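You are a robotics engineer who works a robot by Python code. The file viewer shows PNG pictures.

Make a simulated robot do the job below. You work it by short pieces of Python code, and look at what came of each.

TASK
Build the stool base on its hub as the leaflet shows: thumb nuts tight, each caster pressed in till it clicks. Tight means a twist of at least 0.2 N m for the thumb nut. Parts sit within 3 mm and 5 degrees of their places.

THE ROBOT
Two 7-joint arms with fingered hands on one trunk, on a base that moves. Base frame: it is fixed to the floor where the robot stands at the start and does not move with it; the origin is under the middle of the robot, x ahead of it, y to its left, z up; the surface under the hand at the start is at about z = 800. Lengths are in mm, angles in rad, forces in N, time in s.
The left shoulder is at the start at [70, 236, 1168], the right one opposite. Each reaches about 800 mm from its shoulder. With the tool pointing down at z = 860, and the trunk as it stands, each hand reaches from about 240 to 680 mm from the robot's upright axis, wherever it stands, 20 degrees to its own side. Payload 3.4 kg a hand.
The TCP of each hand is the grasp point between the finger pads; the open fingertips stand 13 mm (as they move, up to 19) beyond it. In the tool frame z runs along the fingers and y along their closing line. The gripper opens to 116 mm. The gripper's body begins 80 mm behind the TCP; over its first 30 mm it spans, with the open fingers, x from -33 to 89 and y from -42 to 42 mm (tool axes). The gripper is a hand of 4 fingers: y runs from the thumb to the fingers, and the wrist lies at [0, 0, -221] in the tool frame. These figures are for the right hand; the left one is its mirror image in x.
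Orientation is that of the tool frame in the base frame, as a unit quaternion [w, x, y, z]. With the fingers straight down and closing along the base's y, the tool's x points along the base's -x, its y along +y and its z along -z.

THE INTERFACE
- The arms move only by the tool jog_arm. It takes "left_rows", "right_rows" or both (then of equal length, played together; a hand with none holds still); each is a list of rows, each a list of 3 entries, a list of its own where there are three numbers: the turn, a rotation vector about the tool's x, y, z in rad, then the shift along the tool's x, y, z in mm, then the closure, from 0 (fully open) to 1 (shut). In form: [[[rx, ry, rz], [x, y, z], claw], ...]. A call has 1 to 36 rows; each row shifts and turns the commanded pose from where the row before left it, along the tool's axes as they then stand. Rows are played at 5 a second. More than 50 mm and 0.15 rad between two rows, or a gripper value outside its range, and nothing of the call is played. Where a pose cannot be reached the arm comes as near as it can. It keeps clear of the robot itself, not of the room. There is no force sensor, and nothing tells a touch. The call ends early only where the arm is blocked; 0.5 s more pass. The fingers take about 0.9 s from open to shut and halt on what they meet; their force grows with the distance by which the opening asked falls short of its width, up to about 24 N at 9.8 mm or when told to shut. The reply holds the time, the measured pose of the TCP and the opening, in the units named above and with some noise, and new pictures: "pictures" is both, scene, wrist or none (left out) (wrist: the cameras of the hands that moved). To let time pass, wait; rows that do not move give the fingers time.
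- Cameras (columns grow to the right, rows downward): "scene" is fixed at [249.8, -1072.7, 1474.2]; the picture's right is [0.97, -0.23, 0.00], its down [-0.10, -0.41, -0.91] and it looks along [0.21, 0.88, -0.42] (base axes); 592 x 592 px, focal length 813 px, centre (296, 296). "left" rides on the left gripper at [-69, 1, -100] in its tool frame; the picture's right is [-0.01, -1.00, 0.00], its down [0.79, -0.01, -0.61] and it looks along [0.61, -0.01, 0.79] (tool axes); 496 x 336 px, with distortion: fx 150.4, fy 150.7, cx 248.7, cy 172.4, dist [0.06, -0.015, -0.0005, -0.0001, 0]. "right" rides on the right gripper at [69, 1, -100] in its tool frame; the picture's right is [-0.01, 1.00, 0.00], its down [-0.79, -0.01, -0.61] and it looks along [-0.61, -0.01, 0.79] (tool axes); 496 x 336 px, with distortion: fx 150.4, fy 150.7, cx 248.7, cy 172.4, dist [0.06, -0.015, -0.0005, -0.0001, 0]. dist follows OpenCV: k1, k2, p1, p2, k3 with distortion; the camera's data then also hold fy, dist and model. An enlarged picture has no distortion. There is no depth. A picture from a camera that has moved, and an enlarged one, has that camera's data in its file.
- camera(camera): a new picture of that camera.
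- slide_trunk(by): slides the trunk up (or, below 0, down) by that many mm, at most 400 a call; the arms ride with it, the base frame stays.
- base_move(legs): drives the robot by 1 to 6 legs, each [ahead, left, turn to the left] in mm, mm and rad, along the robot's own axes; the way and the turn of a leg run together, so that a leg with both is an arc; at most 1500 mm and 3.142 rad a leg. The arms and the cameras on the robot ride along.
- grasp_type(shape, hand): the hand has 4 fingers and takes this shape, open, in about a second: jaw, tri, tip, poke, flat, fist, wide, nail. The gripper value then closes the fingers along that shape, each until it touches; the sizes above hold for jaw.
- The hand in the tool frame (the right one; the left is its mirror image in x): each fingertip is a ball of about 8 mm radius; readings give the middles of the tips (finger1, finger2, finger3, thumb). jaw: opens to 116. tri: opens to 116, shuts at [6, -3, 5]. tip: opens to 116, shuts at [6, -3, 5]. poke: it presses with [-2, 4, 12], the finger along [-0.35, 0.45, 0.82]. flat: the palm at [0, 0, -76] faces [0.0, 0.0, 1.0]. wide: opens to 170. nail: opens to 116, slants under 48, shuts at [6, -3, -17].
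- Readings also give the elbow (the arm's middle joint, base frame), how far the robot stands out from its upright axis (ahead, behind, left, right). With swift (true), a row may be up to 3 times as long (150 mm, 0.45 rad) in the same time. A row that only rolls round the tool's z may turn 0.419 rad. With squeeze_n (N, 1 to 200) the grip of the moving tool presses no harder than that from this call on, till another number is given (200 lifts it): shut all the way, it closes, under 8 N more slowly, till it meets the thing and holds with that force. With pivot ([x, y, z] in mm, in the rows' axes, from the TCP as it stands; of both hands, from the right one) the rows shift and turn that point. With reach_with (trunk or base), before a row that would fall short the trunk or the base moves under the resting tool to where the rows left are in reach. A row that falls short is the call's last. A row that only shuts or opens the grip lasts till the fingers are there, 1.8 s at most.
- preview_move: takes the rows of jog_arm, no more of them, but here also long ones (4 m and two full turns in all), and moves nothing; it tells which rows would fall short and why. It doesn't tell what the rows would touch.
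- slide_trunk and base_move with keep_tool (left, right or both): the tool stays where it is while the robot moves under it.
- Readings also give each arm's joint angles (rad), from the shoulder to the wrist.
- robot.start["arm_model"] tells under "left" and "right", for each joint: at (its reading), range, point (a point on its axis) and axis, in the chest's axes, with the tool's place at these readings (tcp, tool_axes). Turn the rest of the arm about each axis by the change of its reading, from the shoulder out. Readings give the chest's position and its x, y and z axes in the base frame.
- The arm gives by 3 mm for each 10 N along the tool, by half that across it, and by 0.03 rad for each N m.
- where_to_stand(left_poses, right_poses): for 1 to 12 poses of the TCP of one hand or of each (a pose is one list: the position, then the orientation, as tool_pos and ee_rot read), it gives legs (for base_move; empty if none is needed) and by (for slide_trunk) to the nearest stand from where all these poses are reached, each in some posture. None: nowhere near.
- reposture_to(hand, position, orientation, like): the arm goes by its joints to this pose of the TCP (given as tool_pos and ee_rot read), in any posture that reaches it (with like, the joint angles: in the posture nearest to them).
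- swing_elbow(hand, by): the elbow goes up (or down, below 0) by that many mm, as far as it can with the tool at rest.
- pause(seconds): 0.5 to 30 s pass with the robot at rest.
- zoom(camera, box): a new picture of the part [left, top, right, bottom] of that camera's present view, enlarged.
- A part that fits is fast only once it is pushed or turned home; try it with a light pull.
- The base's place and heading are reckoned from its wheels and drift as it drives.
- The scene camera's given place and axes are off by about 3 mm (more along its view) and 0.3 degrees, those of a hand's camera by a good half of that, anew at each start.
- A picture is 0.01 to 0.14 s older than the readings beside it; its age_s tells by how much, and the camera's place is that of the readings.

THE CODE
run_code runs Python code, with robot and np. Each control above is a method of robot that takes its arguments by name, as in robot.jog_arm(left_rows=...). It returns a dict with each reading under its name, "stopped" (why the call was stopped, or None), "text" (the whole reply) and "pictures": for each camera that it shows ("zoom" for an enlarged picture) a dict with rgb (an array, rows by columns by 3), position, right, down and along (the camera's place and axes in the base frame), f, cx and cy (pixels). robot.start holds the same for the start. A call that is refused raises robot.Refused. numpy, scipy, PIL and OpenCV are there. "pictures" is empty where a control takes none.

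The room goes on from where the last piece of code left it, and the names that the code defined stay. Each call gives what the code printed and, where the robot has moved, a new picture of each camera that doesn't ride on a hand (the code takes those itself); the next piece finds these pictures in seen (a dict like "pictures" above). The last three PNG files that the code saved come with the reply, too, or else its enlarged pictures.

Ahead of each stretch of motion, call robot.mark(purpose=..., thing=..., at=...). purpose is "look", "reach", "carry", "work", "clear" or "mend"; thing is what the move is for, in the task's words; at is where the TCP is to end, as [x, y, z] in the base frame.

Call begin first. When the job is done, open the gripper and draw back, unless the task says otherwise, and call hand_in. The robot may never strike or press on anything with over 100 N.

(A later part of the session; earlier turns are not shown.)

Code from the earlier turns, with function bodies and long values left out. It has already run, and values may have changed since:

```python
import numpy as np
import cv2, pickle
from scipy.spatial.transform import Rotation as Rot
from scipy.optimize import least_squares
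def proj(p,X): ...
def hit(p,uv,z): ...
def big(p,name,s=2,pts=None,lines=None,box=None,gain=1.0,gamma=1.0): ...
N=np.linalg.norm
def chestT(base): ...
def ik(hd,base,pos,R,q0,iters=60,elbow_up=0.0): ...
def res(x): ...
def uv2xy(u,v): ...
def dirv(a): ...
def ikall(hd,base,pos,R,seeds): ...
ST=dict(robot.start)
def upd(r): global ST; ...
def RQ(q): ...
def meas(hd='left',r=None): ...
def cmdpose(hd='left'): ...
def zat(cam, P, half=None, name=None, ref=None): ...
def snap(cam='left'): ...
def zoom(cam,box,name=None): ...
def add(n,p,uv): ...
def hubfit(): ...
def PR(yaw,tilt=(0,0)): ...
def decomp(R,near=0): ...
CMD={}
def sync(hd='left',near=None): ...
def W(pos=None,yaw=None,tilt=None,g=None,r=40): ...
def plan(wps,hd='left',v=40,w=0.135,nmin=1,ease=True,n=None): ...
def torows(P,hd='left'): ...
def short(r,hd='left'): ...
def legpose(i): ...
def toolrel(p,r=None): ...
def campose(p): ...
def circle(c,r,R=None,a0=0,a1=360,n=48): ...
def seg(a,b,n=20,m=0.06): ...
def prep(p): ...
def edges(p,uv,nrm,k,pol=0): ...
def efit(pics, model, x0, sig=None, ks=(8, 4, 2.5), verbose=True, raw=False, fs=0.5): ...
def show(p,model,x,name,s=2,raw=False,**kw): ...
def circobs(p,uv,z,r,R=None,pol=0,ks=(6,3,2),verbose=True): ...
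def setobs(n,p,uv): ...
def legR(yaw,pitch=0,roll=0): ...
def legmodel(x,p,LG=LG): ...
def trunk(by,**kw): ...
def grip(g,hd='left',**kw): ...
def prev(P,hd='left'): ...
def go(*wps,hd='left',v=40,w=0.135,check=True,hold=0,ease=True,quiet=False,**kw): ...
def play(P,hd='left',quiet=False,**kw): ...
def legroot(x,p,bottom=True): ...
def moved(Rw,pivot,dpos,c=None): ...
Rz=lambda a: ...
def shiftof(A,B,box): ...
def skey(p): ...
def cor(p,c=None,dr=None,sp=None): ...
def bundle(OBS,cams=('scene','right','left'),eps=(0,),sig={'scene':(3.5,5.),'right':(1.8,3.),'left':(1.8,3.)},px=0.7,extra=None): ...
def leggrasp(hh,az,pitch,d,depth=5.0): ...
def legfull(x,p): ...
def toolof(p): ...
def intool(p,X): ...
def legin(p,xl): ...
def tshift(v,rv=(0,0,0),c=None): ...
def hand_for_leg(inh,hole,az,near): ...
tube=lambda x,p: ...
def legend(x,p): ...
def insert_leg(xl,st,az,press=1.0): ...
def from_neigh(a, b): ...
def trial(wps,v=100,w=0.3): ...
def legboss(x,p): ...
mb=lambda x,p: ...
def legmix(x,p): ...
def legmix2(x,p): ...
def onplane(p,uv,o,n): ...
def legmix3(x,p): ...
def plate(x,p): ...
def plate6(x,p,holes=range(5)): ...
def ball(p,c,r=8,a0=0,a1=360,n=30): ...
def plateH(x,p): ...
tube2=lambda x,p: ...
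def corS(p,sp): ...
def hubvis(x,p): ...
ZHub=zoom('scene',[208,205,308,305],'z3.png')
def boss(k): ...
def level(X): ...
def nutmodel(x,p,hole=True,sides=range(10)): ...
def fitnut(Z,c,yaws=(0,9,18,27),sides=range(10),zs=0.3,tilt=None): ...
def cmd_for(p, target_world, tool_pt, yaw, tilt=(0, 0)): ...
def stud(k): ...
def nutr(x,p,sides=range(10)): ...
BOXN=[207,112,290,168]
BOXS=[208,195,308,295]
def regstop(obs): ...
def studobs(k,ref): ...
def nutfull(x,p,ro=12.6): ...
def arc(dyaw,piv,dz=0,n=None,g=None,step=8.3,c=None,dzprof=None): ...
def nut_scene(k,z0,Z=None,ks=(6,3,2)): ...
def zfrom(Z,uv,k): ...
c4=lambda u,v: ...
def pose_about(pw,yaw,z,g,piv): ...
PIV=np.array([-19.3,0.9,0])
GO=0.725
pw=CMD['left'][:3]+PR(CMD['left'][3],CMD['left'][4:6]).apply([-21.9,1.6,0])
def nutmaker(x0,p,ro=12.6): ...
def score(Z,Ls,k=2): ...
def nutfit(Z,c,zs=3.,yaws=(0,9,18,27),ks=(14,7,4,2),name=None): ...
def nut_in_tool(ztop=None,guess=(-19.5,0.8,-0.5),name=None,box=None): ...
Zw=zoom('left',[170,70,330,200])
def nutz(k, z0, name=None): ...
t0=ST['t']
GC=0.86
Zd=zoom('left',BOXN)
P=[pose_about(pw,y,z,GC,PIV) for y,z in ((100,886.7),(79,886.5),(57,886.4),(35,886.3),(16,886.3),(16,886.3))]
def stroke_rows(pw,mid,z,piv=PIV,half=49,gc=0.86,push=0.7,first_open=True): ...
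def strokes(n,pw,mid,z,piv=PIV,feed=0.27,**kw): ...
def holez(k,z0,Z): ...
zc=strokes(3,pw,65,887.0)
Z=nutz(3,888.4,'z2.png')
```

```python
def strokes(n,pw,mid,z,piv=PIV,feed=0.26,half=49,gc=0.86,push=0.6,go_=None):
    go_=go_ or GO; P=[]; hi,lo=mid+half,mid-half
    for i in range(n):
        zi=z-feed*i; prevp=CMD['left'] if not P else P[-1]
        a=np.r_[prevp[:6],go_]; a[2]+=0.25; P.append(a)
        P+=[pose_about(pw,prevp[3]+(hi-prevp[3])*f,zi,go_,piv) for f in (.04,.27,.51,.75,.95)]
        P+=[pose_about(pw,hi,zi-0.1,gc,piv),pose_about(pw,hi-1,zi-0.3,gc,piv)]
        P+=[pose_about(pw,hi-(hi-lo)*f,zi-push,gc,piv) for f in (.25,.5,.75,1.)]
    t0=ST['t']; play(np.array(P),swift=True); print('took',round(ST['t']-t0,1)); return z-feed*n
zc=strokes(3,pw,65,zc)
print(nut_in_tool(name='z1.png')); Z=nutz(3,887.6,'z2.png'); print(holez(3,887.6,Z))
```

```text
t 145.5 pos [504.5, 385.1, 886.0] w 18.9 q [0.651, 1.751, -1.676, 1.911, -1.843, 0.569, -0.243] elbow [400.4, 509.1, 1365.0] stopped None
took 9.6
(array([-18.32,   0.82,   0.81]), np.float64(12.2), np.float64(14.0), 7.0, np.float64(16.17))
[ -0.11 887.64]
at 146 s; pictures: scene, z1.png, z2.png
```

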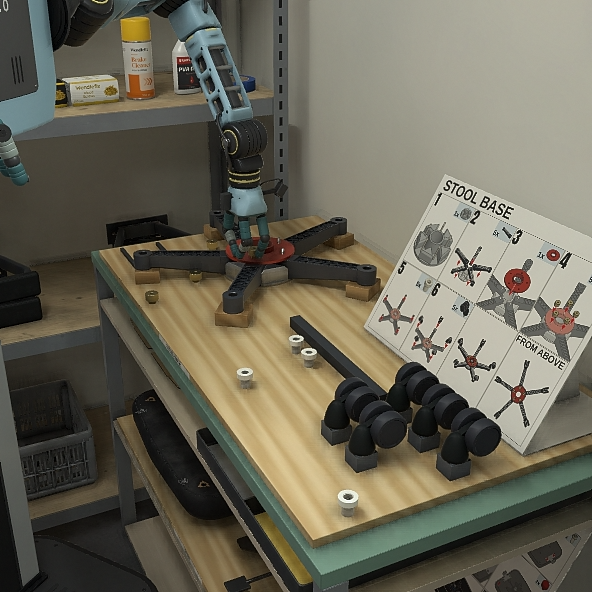

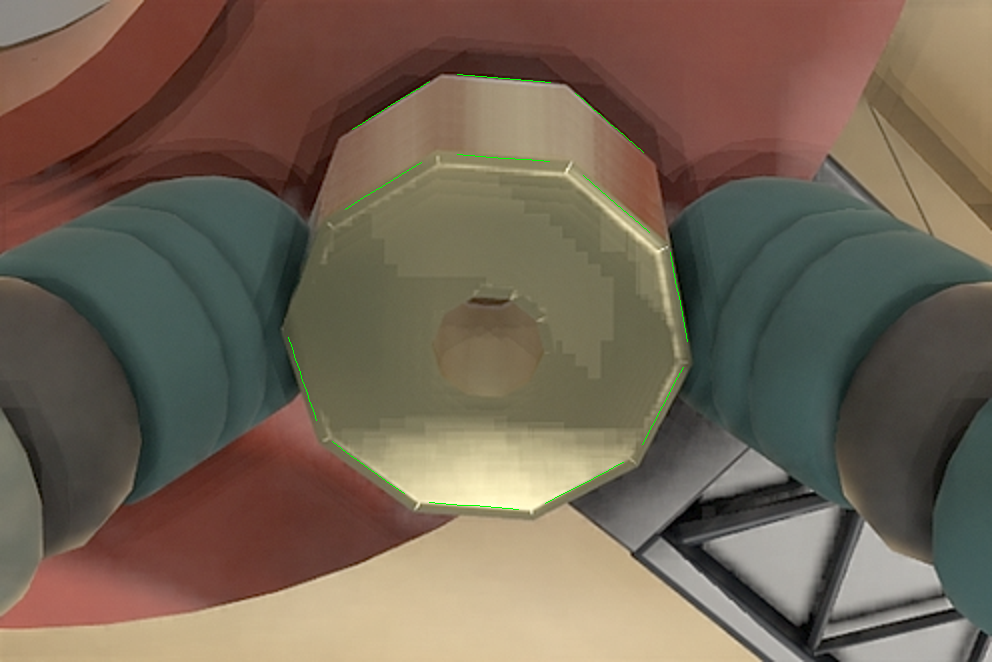

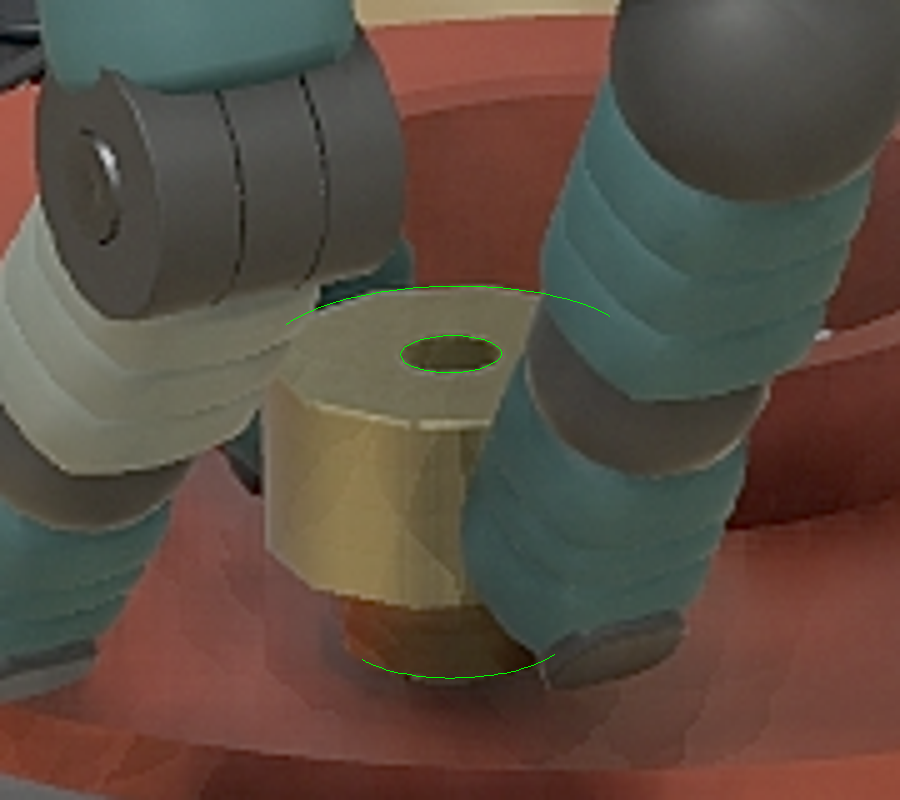

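```python
def strokes(n,pw,mid,z,piv=PIV,feed=0.25,half=49,gc=0.86,push=0.6,go_=None):
    go_=go_ or GO; hi,lo=mid+half,mid-half; t0=ST['t']; P=[]
    for i in range(n):
        zi=z-feed*i; prevp=CMD['left'] if not P else P[-1]
        a=np.r_[prevp[:6],go_]; a[2]+=0.25; P.append(a)
        P+=[pose_about(pw,prevp[3]+(hi-prevp[3])*f,zi,go_,piv) for f in (.02,.26,.51,.76,1.)]
        P+=[pose_about(pw,hi,zi-0.1,gc,piv),pose_about(pw,hi-1,zi-0.3,gc,piv)]
        P+=[pose_about(pw,hi-(hi-lo)*f,zi-push,gc,piv) for f in (.25,.5,.75,1.)]
        if len(P)+12>36 or i==n-1: r=play(np.array(P),swift=True,quiet=True); P=[]
    print(short(r),'took',round(ST['t']-t0,1)); return z-feed*n
zc=strokes(5,pw,65,zc)
print(nut_in_tool(name='z1.png')); Z=nutz(3,886.4,'z2.png'); print(holez(3,886.4,Z))
```

```text
t 164.6 pos [505.1, 385.7, 884.3] w 18.4 q [0.679, 1.747, -1.707, 1.913, -1.868, 0.567, -0.232] elbow [399.5, 509.2, 1366.5] stopped None took 19.1
(array([-18.97,   1.1 ,  -0.58]), np.float64(24.4), np.float64(-9.3), 7.8, np.float64(15.72))
[ -0.08 886.36]
at 165 s; pictures: scene, z1.png, z2.png
```

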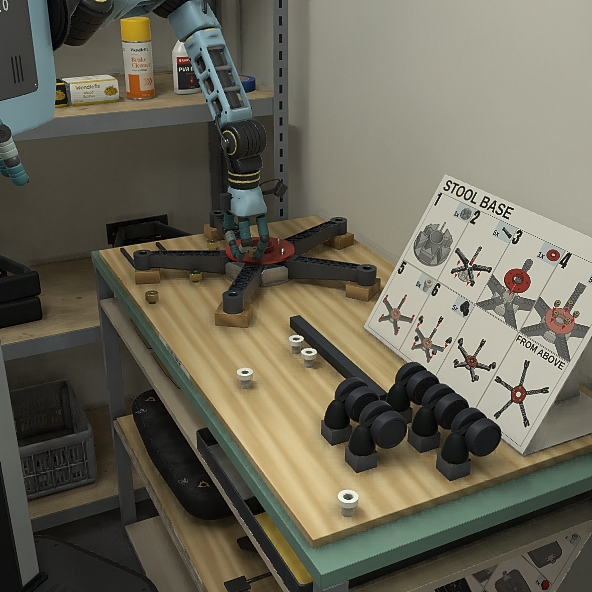

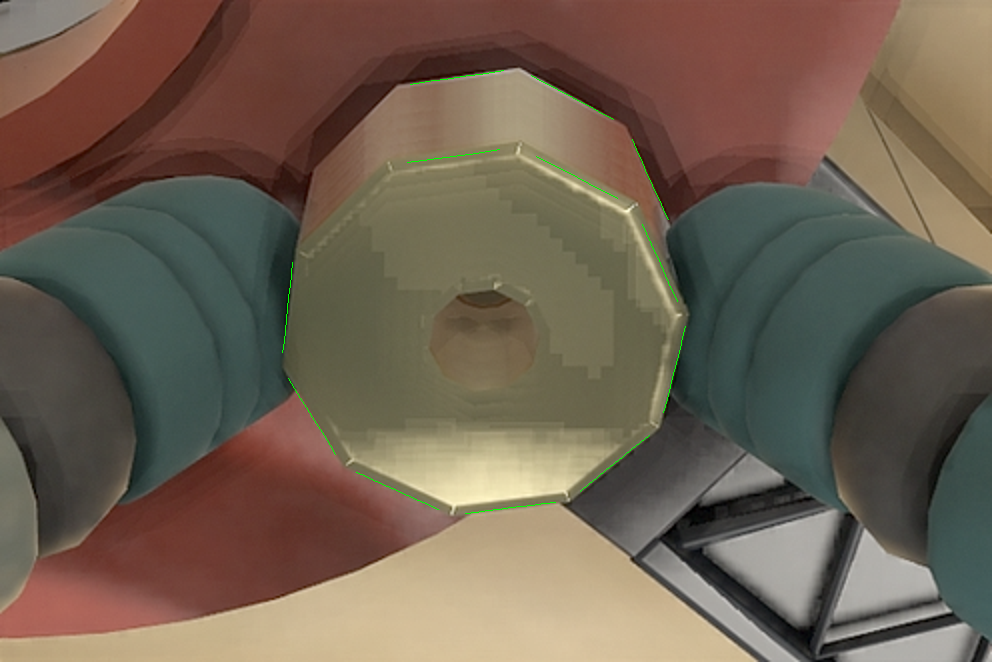

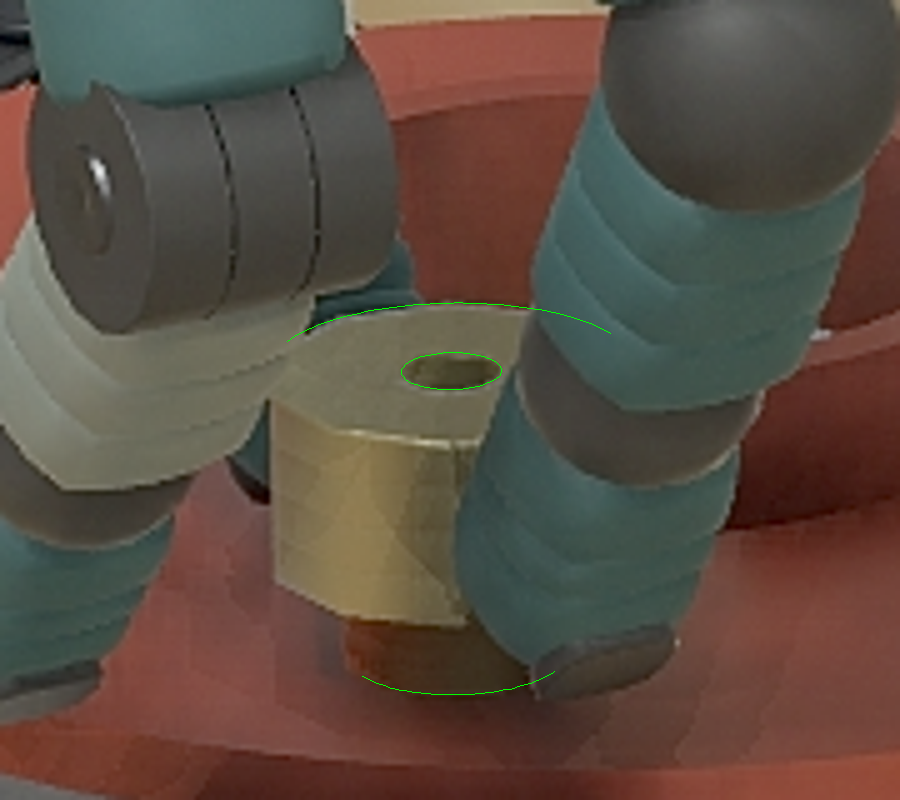

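```python
def back(pw,hi,z,piv=PIV,go_=None):
    go_=go_ or GO; c=CMD['left']; a=np.r_[c[:6],go_]; a[2]+=0.25; n=max(1,int(np.ceil(abs(hi-c[3])/24.5)))
    P=[a]+[pose_about(pw,c[3]+(hi-c[3])*f,z,go_,piv) for f in np.r_[0.02,np.linspace(0,1,n+1)[1:]]]
    return P
def turn(pw,to,z,piv=PIV,g=1.0,step=8.3):
    c=CMD['left']; n=int(np.ceil(abs(to-c[3])/step))
    return [pose_about(pw,c[3]+(to-c[3])*f,z,g,piv) for f in np.linspace(0,1,n+1)[1:]]
P=back(pw,111,zc); play(np.array(P+[P[-1]]),swift=True)
print(nut_in_tool()); Zw=zoom('left',[190,90,330,185]); big(Zw,'z3.png',gamma=0.7)
a=pose_about(pw,111,zc,1.0,PIV); play(np.array([a,a,a]),quiet=True); print(ST['left_fingertips'])
print(nut_in_tool())
for to in (81,51,20):
    P=turn(pw,to,zc-0.3); play(np.array(P+[P[-1]]),quiet=True); print(to,nut_in_tool(name='z1.png'),ST['left_fingertips'],ST['left_joint angles'][6])
Z=nutz(3,886.1,'z2.png'); print(holez(3,886.1,Z))
```

```text
t 167.1 pos [531.0, 374.9, 885.7] w 32.3 q [0.702, 1.695, -1.658, 1.829, -1.766, 0.628, 1.34] elbow [408.2, 503.5, 1356.6] stopped None
(array([-17.53,   1.2 ,   1.83]), np.float64(23.8), np.float64(2.8), 6.6, np.float64(110.98))
[[-18.3, 19.3, 3.8], [18.6, 5.6, 4.3], [19.5, -6.1, 4.6], [-18.3, -18.3, 5.5]]
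(array([-17.73,   1.04,  -0.88]), np.float64(24.0), np.float64(3.0), 8.4, np.float64(111.02))
81 (array([-18.18,   1.31,  -1.87]), np.float64(0.7), np.float64(9.7), 7.5, np.float64(81.06)) [[-19.3, 16.8, 4.5], [18.4, 4.8, 3.5], [19.0, -4.5, 3.9], [-18.2, -15.9, 3.5]] 0.86
51 (array([-17.5 ,   1.08,   0.74]), np.float64(7.2), np.float64(10.3), 6.0, np.float64(50.96)) [[-19.3, 16.8, 4.5], [18.4, 4.8, 3.5], [19.0, -4.5, 3.9], [-18.7, -16.0, 2.9]] 0.363
20 (array([-17.76,   1.1 ,   0.79]), np.float64(13.2), np.float64(11.2), 6.6, np.float64(19.99)) [[-19.3, 16.8, 4.5], [18.4, 4.8, 3.5], [19.0, -4.5, 3.9], [-18.7, -16.0, 2.9]] -0.175
[ -0.36 886.1 ]
at 173 s; pictures: scene, z3.png, z1.png, z2.png
```

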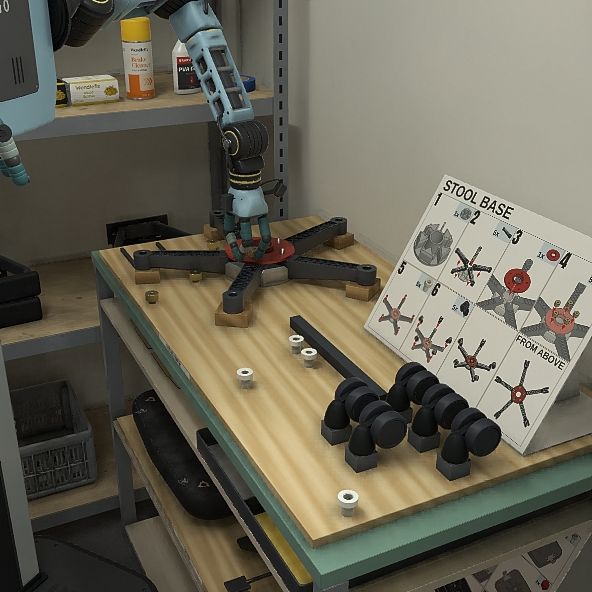

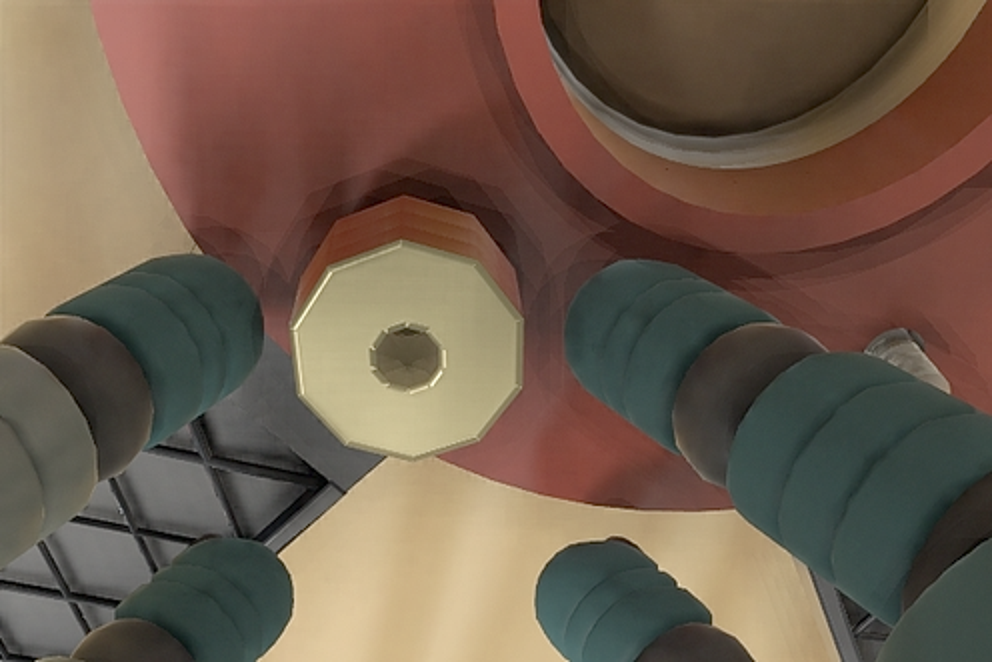

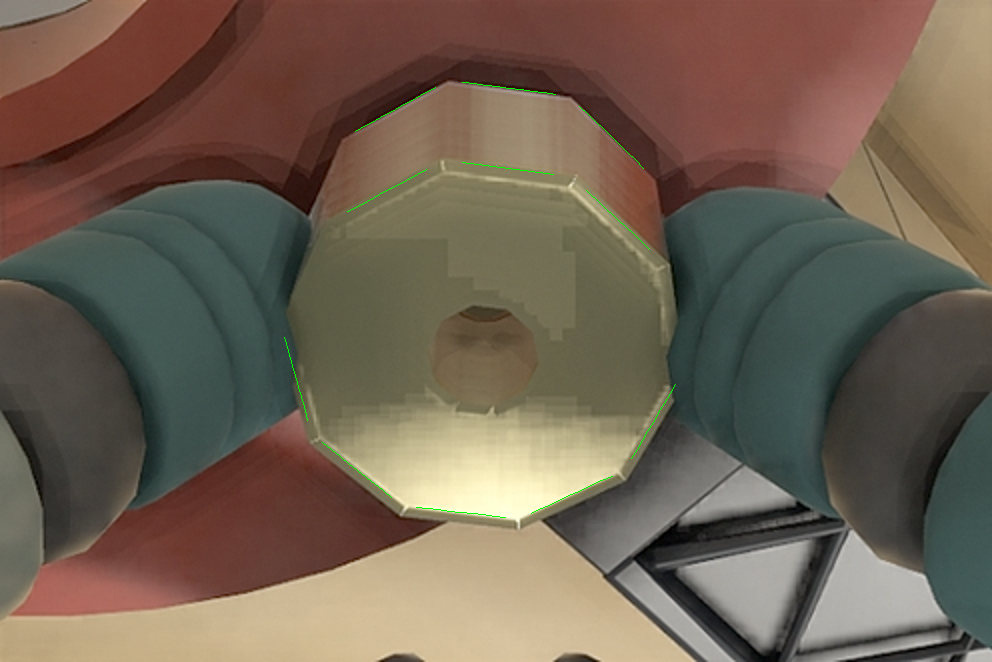

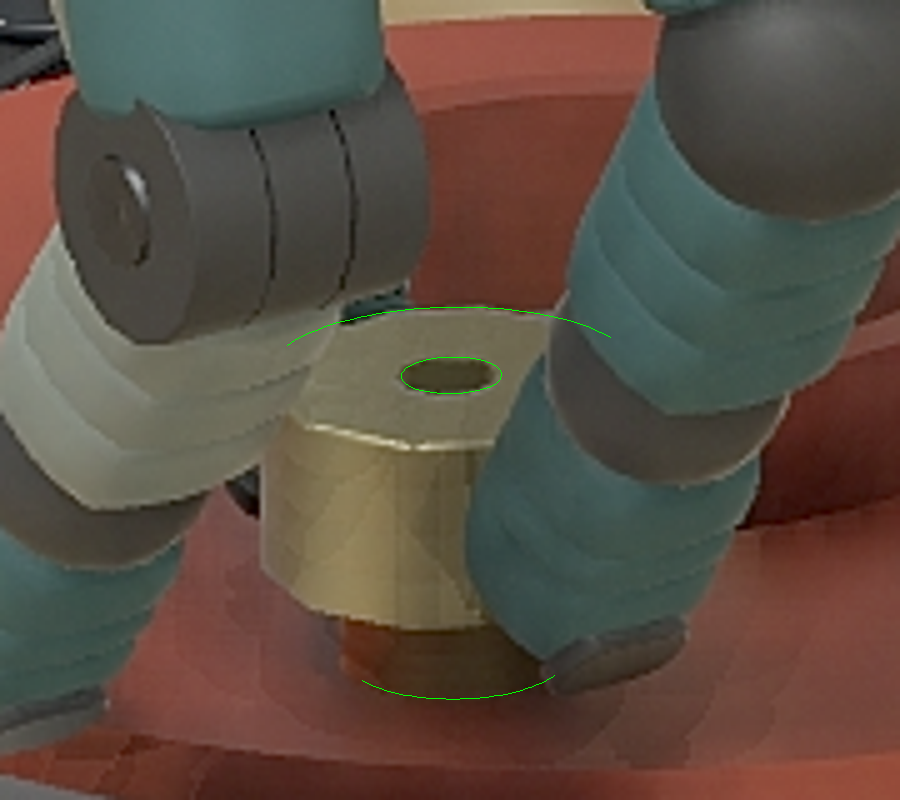

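```python
def nut_ang(name=None,z=-0.8):
    Z=zoom('left',BOXN); a,R=toolof(Z); c=a+R.apply([PIVN[0],PIVN[1],z]); psi=decomp(R,CMD['left'][3])[0]
    x,sc=nutfit(Z,c,zs=0.02,name=name,ks=(12,6,3,2))
    return 'tool %s world %.1f rel %.1f score %.1f lag %.2f'%(intool(Z,x[:3]),x[3]%36,(x[3]-psi-90+18)%36-18,sc,psi-CMD['left'][3])
PIVN=PIV
zc=885.4
P=back(pw,111,zc); a=pose_about(pw,111,zc,1.0,PIV); play(np.array(P+[P[-1]]+[a]*5),swift=True,quiet=True); print(ST['left_fingertips'])
print(nut_ang())
for to in (81,51,20):
    P=turn(pw,to,zc-0.3); play(np.array(P+[P[-1]]),quiet=True); print(to,nut_ang(name='z1.png'),ST['left_fingertips'],ST['left_joint angles'][6])
Z=nutz(3,885.9,'z2.png'); print(holez(3,885.9,Z))
```

```text
[[-19.3, 16.8, 4.5], [18.5, 4.5, 4.3], [19.0, -4.5, 3.9], [-18.7, -16.0, 2.9]]
tool [-19.41   1.34   0.08] world 11.0 rel -10.0 score 6.7 lag 0.04
81 tool [-19.34   1.36  -0.09] world 16.8 rel -10.3 score 6.9 lag 0.11 [[-19.3, 16.8, 4.5], [18.5, 4.5, 4.3], [19.0, -4.5, 3.9], [-18.7, -16.0, 2.9]] 0.86
51 tool [-18.48   1.47   2.56] world 22.4 rel -10.6 score 6.1 lag -0.01 [[-19.3, 16.8, 4.5], [18.5, 4.5, 4.3], [19.0, -4.5, 3.9], [-18.7, -16.0, 2.9]] 0.365
20 tool [-18.41   1.44   2.81] world 27.3 rel -10.9 score 6.2 lag 0.21 [[-19.3, 16.8, 4.5], [18.5, 4.5, 4.3], [19.0, -4.5, 3.9], [-18.7, -16.0, 2.9]] -0.166
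[ -0.48 885.87]
at 181 s; pictures: scene, z1.png, z2.png
```

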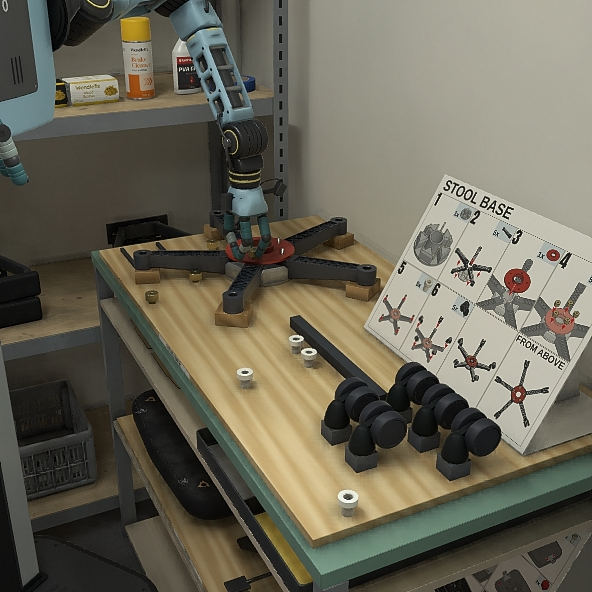

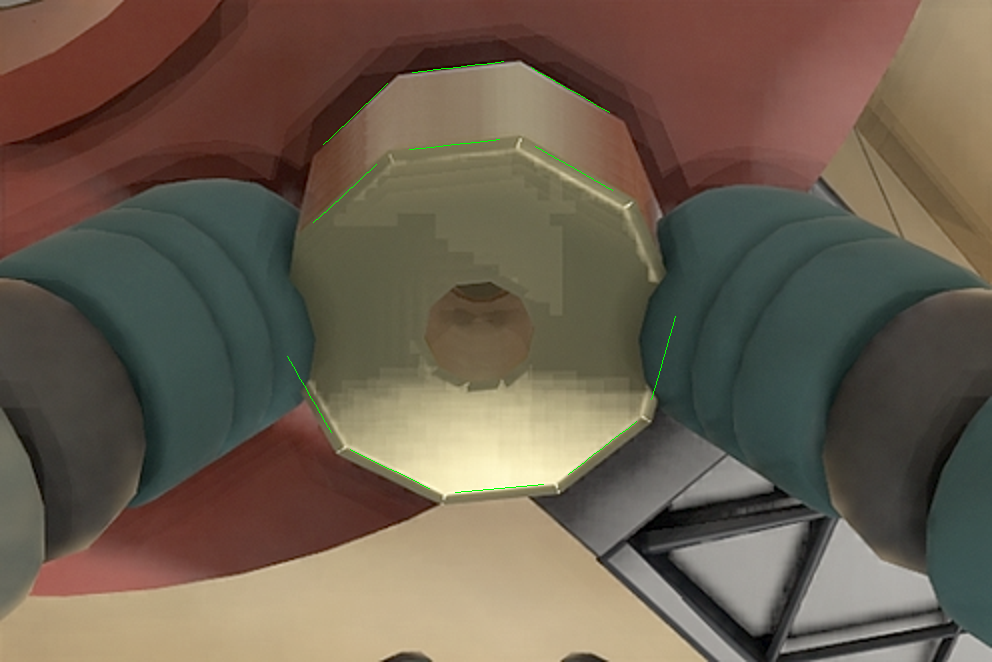

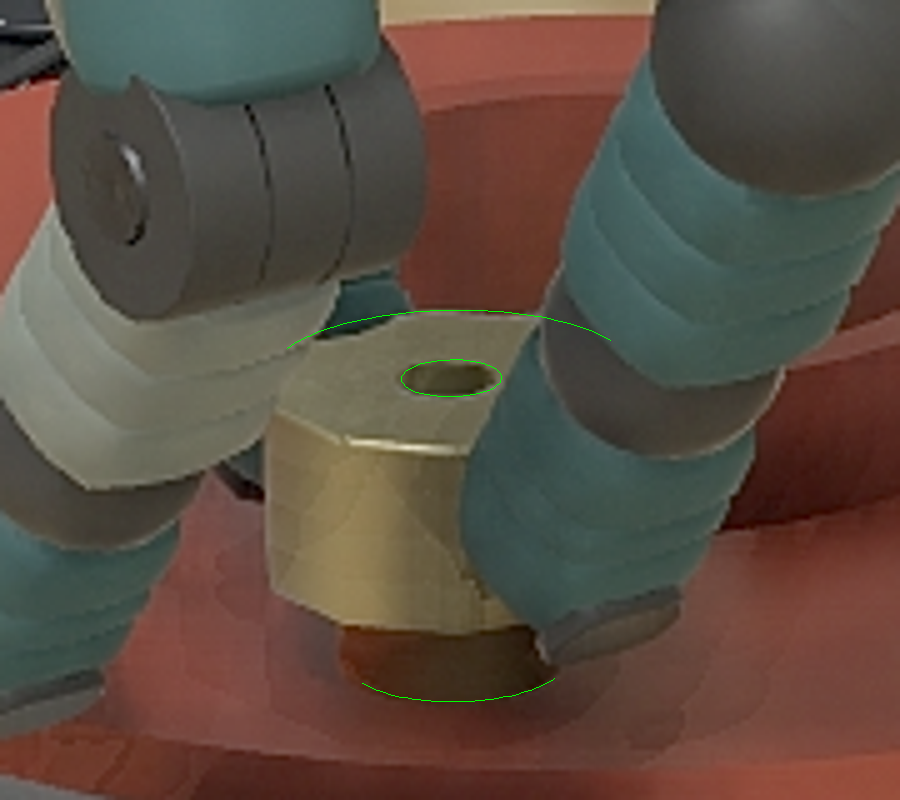

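```python
def firm_stroke(pw,hi,z,tos,piv=None,name='z1.png'):
    piv=PIV if piv is None else piv
    P=back(pw,hi,z,piv); a=pose_about(pw,hi,z,1.0,piv); play(np.array(P+[P[-1]]+[a]*4),swift=True,quiet=True)
    print('start',nut_ang())
    for to in tos:
        P=turn(pw,to,z-0.2,piv); play(np.array(P+[P[-1]]),quiet=True); print(to,nut_ang(name=name),ST['left_fingertips'][0],ST['left_fingertips'][3],ST['left_joint angles'][6])
zc=883.4
firm_stroke(pw,110,zc,(80,50,21))
Z=nutz(3,885.6,'z2.png'); print(holez(3,885.6,Z))
```

```text
start tool [-19.64   1.75  -1.57] world 28.6 rel 8.7 score 8.2 lag -0.04
80 tool [-19.56   1.97  -1.98] world 3.3 rel 13.1 score 7.6 lag 0.22 [-19.4, 17.5, 3.9] [-18.7, -14.1, 2.7] 0.853
50 tool [-18.68   2.05   0.85] world 9.6 rel 13.3 score 6.6 lag 0.31 [-19.4, 17.5, 3.9] [-18.7, -14.1, 2.7] 0.363
21 tool [-18.22   2.09   0.71] world 15.7 rel 12.4 score 6.8 lag 0.29 [-19.4, 17.5, 3.9] [-18.0, -15.4, 3.3] -0.15
[ -0.48 885.65]
at 189 s; pictures: scene, z1.png, z2.png
```

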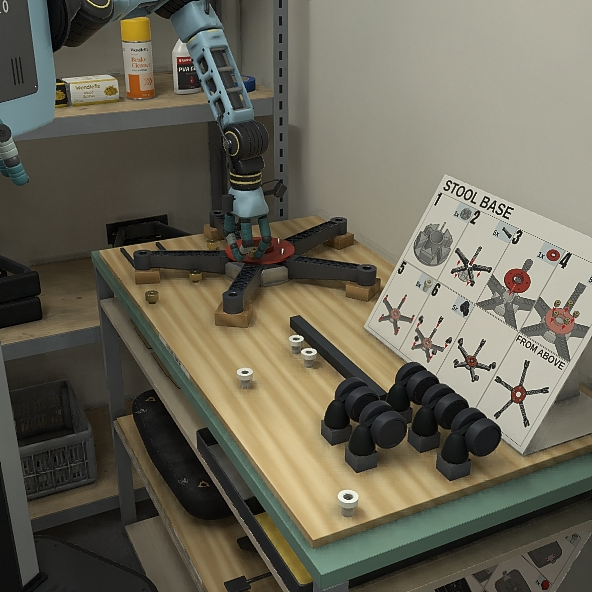

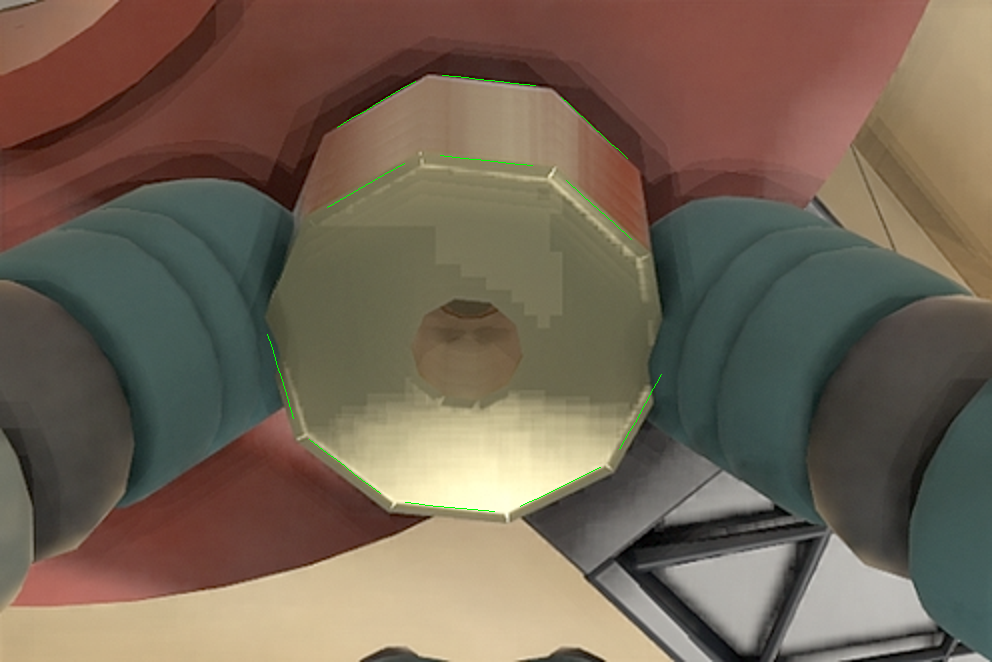

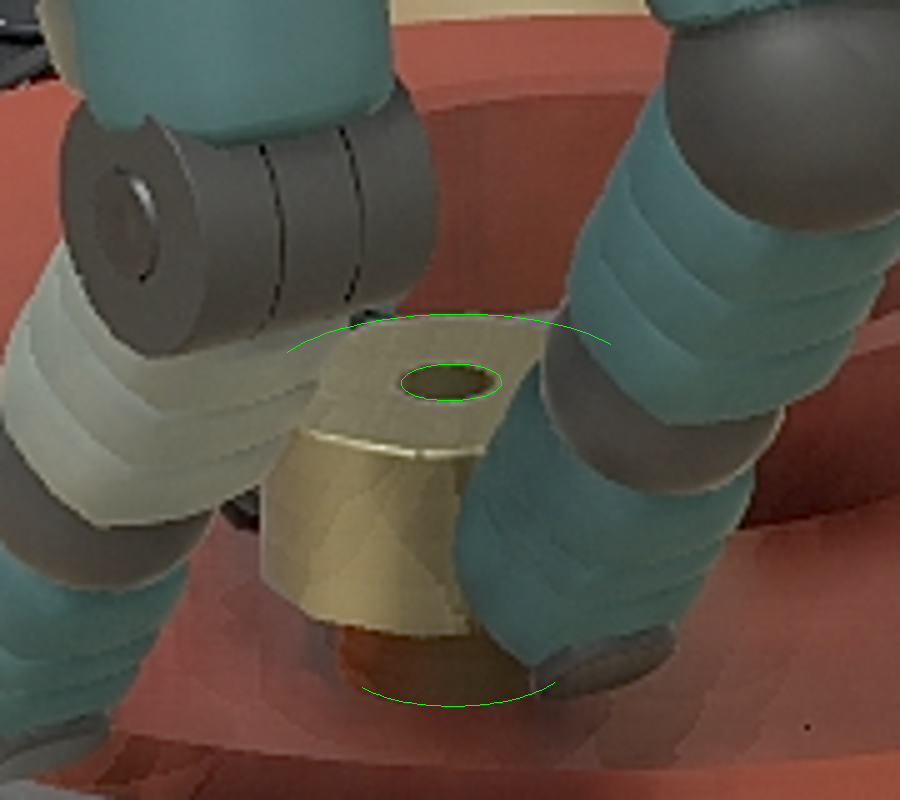

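```python
firm_stroke(pw,110,883.2,(90,70,50))
Z=nutz(3,885.5,'z2.png'); print(holez(3,885.5,Z))
Z=zoom('scene',[208,205,308,305]); A=np.asarray(Z['rgb']).astype(float); B=np.asarray(ZHub['rgb']).astype(float)
print('hub shift px',shiftof(A,B,(330,350,480,470)),'boss3',shiftof(A,B,(80,500,220,590)),'boss1',shiftof(A,B,(0,25,110,130)))
```

```text
start tool [-19.76   1.41  -0.8 ] world 15.0 rel -5.2 score 8.2 lag 0.17
90 tool [-20.07   1.61  -0.81] world 30.7 rel -5.6 score 8.0 lag 0.32 [-19.2, 17.3, 3.5] [-19.1, -17.7, 3.3] 1.023
70 tool [-20.12   1.74  -1.17] world 8.8 rel -7.6 score 7.2 lag 0.33 [-19.2, 17.3, 3.5] [-17.8, -16.0, 3.1] 0.703
50 tool [-20.39   1.83  -1.11] world 26.5 rel -5.9 score 6.7 lag 0.40 [-19.2, 17.3, 3.5] [-17.8, -16.0, 3.1] 0.358
[  0.83 886.4 ]
hub shift px [-0.9  0.1] boss3 [ 0.06 -0.03] boss1 [-0.91 -0.1 ]
at 197 s; pictures: scene, z1.png, z2.png
```

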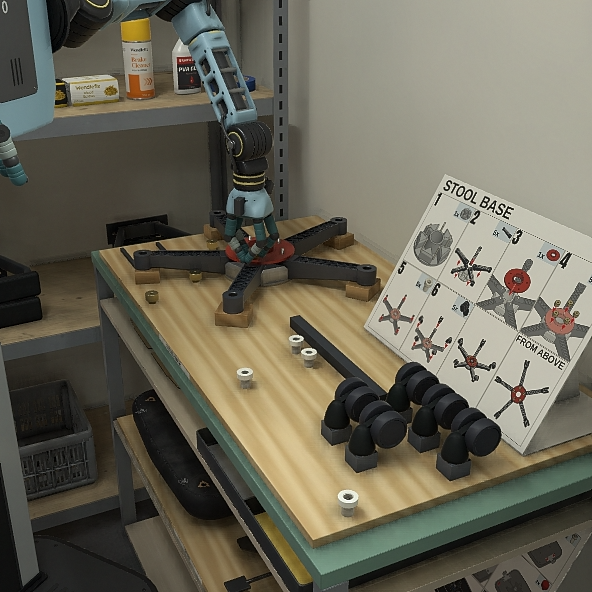

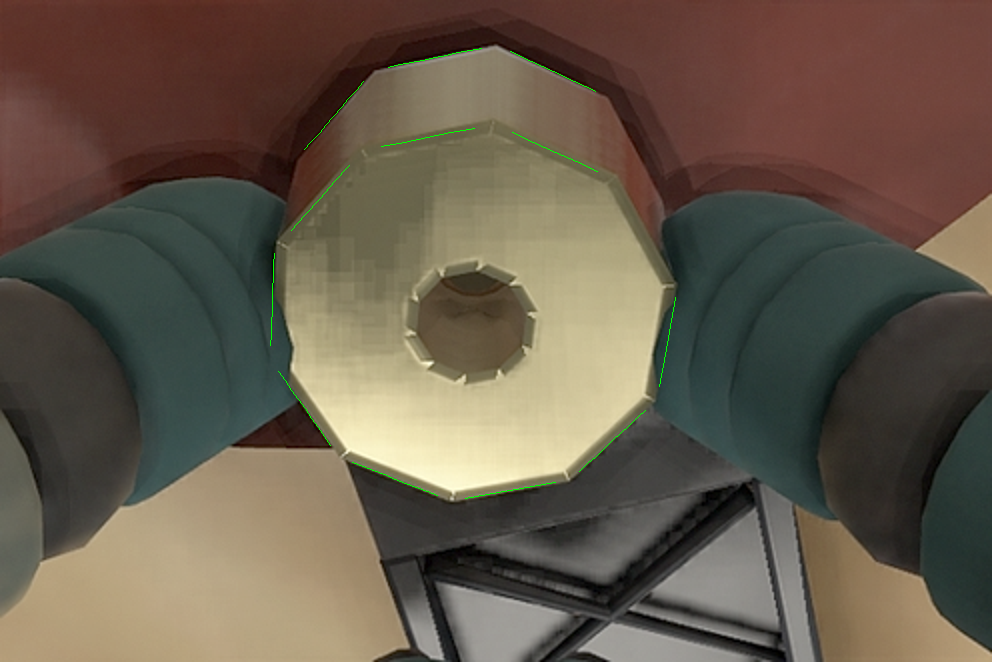

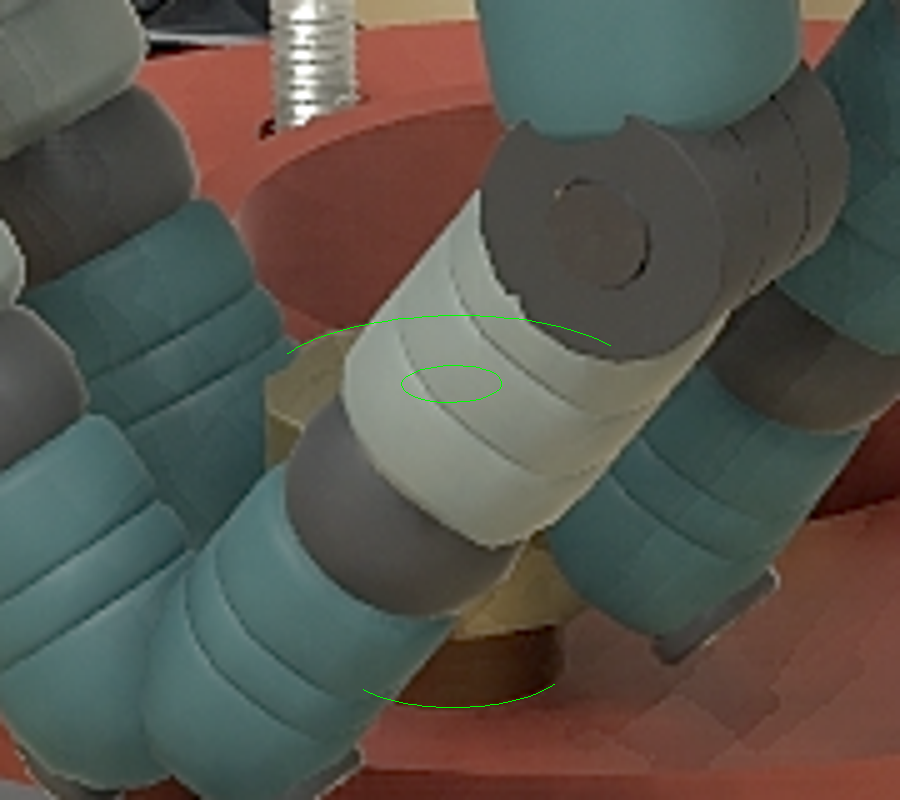

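```python
for to in (35,21):
    P=turn(pw,to,883.0); play(np.array(P+[P[-1]]),quiet=True); print(to,nut_ang(name='z1.png'),ST['left_fingertips'][0],ST['left_fingertips'][3],ST['left_joint angles'][6])
Z=nutz(3,885.4,'z2.png'); print(holez(3,885.4,Z))
```

```text
35 tool [-19.51  -0.05  -0.8 ] world 17.0 rel -0.0 score 1.8 lag 0.05 [-19.6, 16.7, 3.6] [-17.7, -15.2, 3.1] 0.098
21 tool [-18.67   0.24  -0.79] world 21.1 rel 18.0 score 1.5 lag 0.19 [-19.6, 16.7, 3.6] [-17.7, -15.2, 3.1] -0.15
[  0.45 885.59]
at 199 s; pictures: scene, z1.png, z2.png
```

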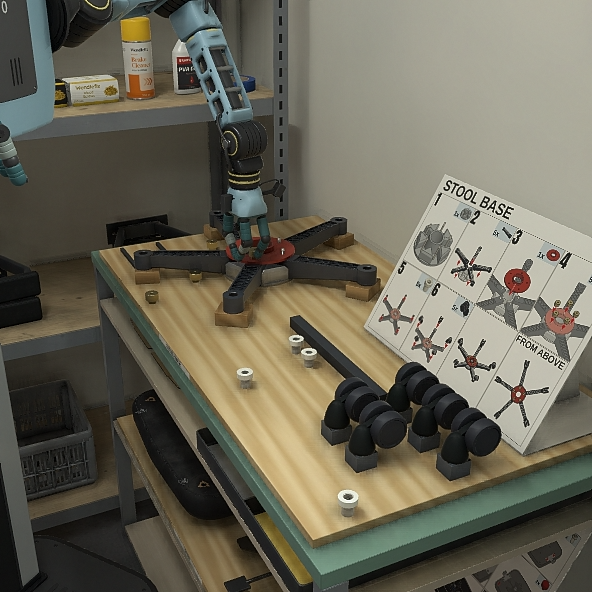

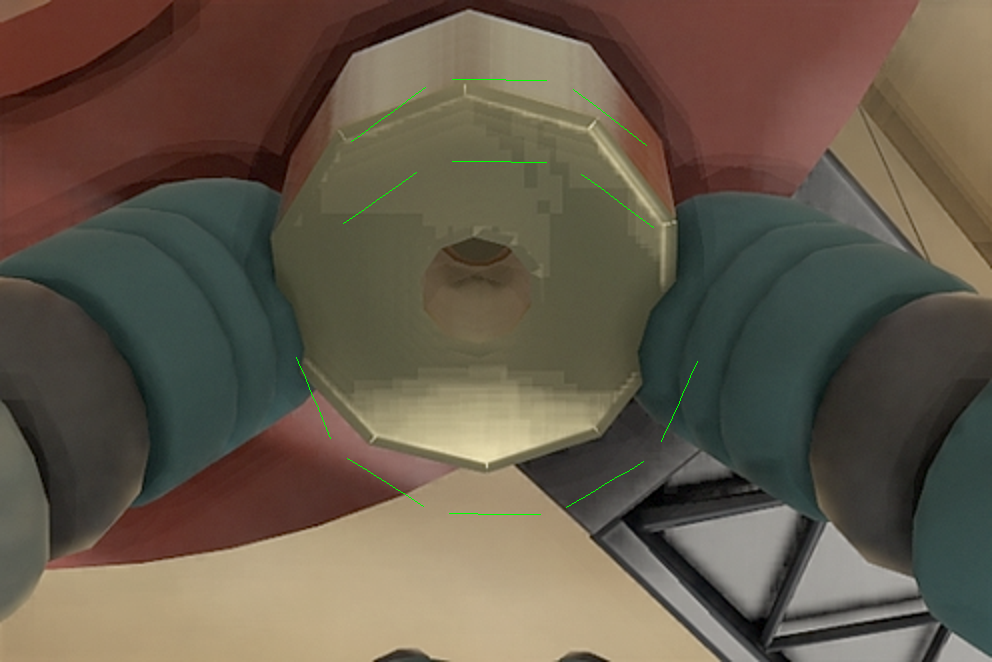

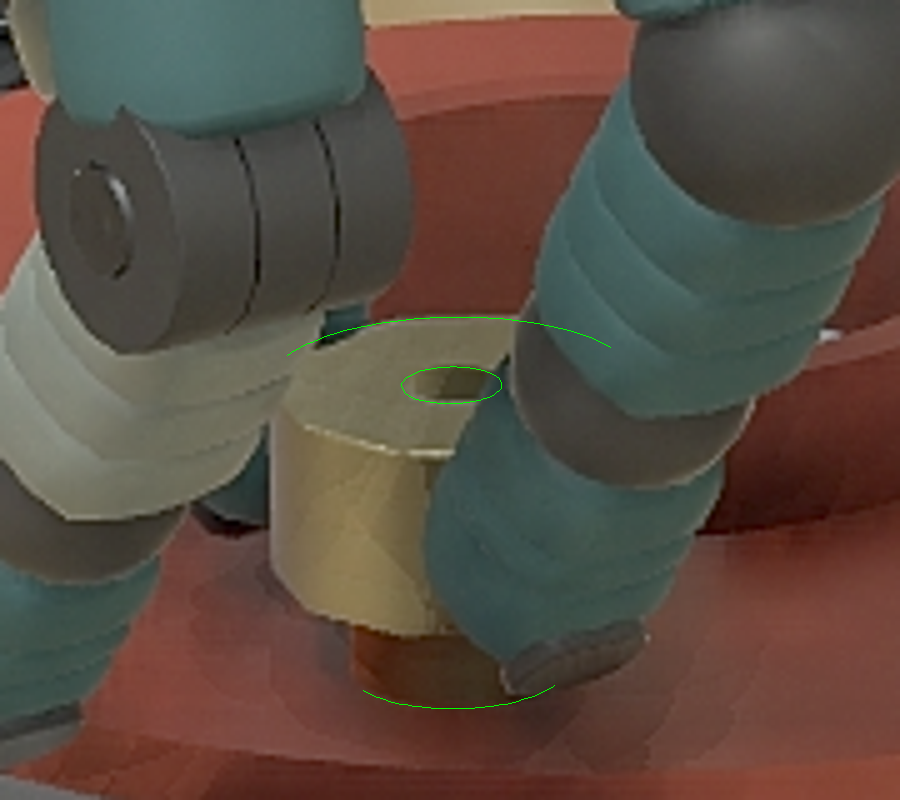

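```python
def nut_ang(name=None,z=-1.0,ret=False,box=None):
    Z=zoom('left',box or BOXN); a,R=toolof(Z); psi=decomp(R,CMD['left'][3])[0]; best=None
    for dx in (0,-2.5,2.5):
        c=a+R.apply([PIVN[0]+dx,PIVN[1],z]); x,sc=nutfit(Z,c,zs=0.003,ks=(14,7,3,2))
        if best is None or sc>best[0]: best=(sc,x)
        if sc>6: break
    sc,x=best
    if name: show(Z,nutmaker(x,Z),x,name,gamma=0.7)
    s='tool %s world %.1f rel %.1f score %.1f lag %.2f'%(intool(Z,x[:3]),x[3]%36,(x[3]-psi-90+18)%36-18,sc,psi-CMD['left'][3])
    if ret: print(s); return intool(Z,x[:3]),x[3]%36
    return s
def camrel(Pa,Pb,mask):
    # rigid change of the camera between two pictures of the same still scene (tracked points on a plane)
    a=cv2.cvtColor(np.asarray(Pa['rgb']).astype(np.uint8),cv2.COLOR_RGB2GRAY); b=cv2.cvtColor(np.asarray(Pb['rgb']).astype(np.uint8),cv2.COLOR_RGB2GRAY)
    pts=cv2.goodFeaturesToTrack(a,300,0.02,6,mask=mask); q,st_,_=cv2.calcOpticalFlowPyrLK(a,b,pts,None,winSize=(15,15),maxLevel=2)
    ok=st_.ravel()==1; A_=hit(cor(Pa),pts[ok,0],862); B_=hit(cor(Pa),q[ok,0],862)
    c=A_.mean(0); f=lambda x:((Rz(x[0]).apply(A_-c)*(1+x[3]*1e-3)+c+[x[1],x[2],0]-B_)[:,:2]).ravel()
    s=least_squares(f,np.zeros(4),loss='cauchy',f_scale=0.1); return s.x,len(A_),np.median(np.abs(s.fun))
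print(nut_ang(name='z1.png'))
Pa=zoom('left',[60,0,440,125]); Pa0=snap()
grip(GO)
Pb=zoom('left',[60,0,440,125]); Pb0=snap()
print(nut_ang(name='z2.png'))
big(Pb0,'z3.png')
print(decomp(campose(Pa)[1],20),decomp(campose(Pb)[1],20),campose(Pa)[0],campose(Pb)[0])
m=np.zeros((336,496),np.uint8); m[:120]=255; m[:,:110]=255; m[:,386:]=255; m[235:]=0
print(camrel(Pa0,Pb0,m))
```

```text
tool [-22.44   1.57  -1.01] world 5.9 rel 2.7 score 7.5 lag 0.19
t 200.4 pos [505.9, 382.6, 884.2] w 33.0 q [0.539, 1.745, -1.573, 1.911, -1.833, 0.559, -0.152] elbow [402.7, 502.9, 1368.7] stopped None
[[-19.8, 24.5, 5.3], [18.4, 23.8, 5.1], [19.6, -24.0, 3.9], [-18.4, -23.4, 3.7]]
tool [-20.31   1.77  -1.01] world 6.4 rel 3.4 score 7.9 lag -0.04
(np.float64(21.186304313413984), array([-0.22,  0.37])) (np.float64(20.957170944534795), array([-0.16,  0.27])) [502.68 380.75 884.62] [502.66 381.42 884.97]
(array([ 0.33, -1.86, -0.82,  3.  ]), 45, np.float64(0.18887734055937244))
at 200 s; pictures: scene, z1.png, z2.png, z3.png
```

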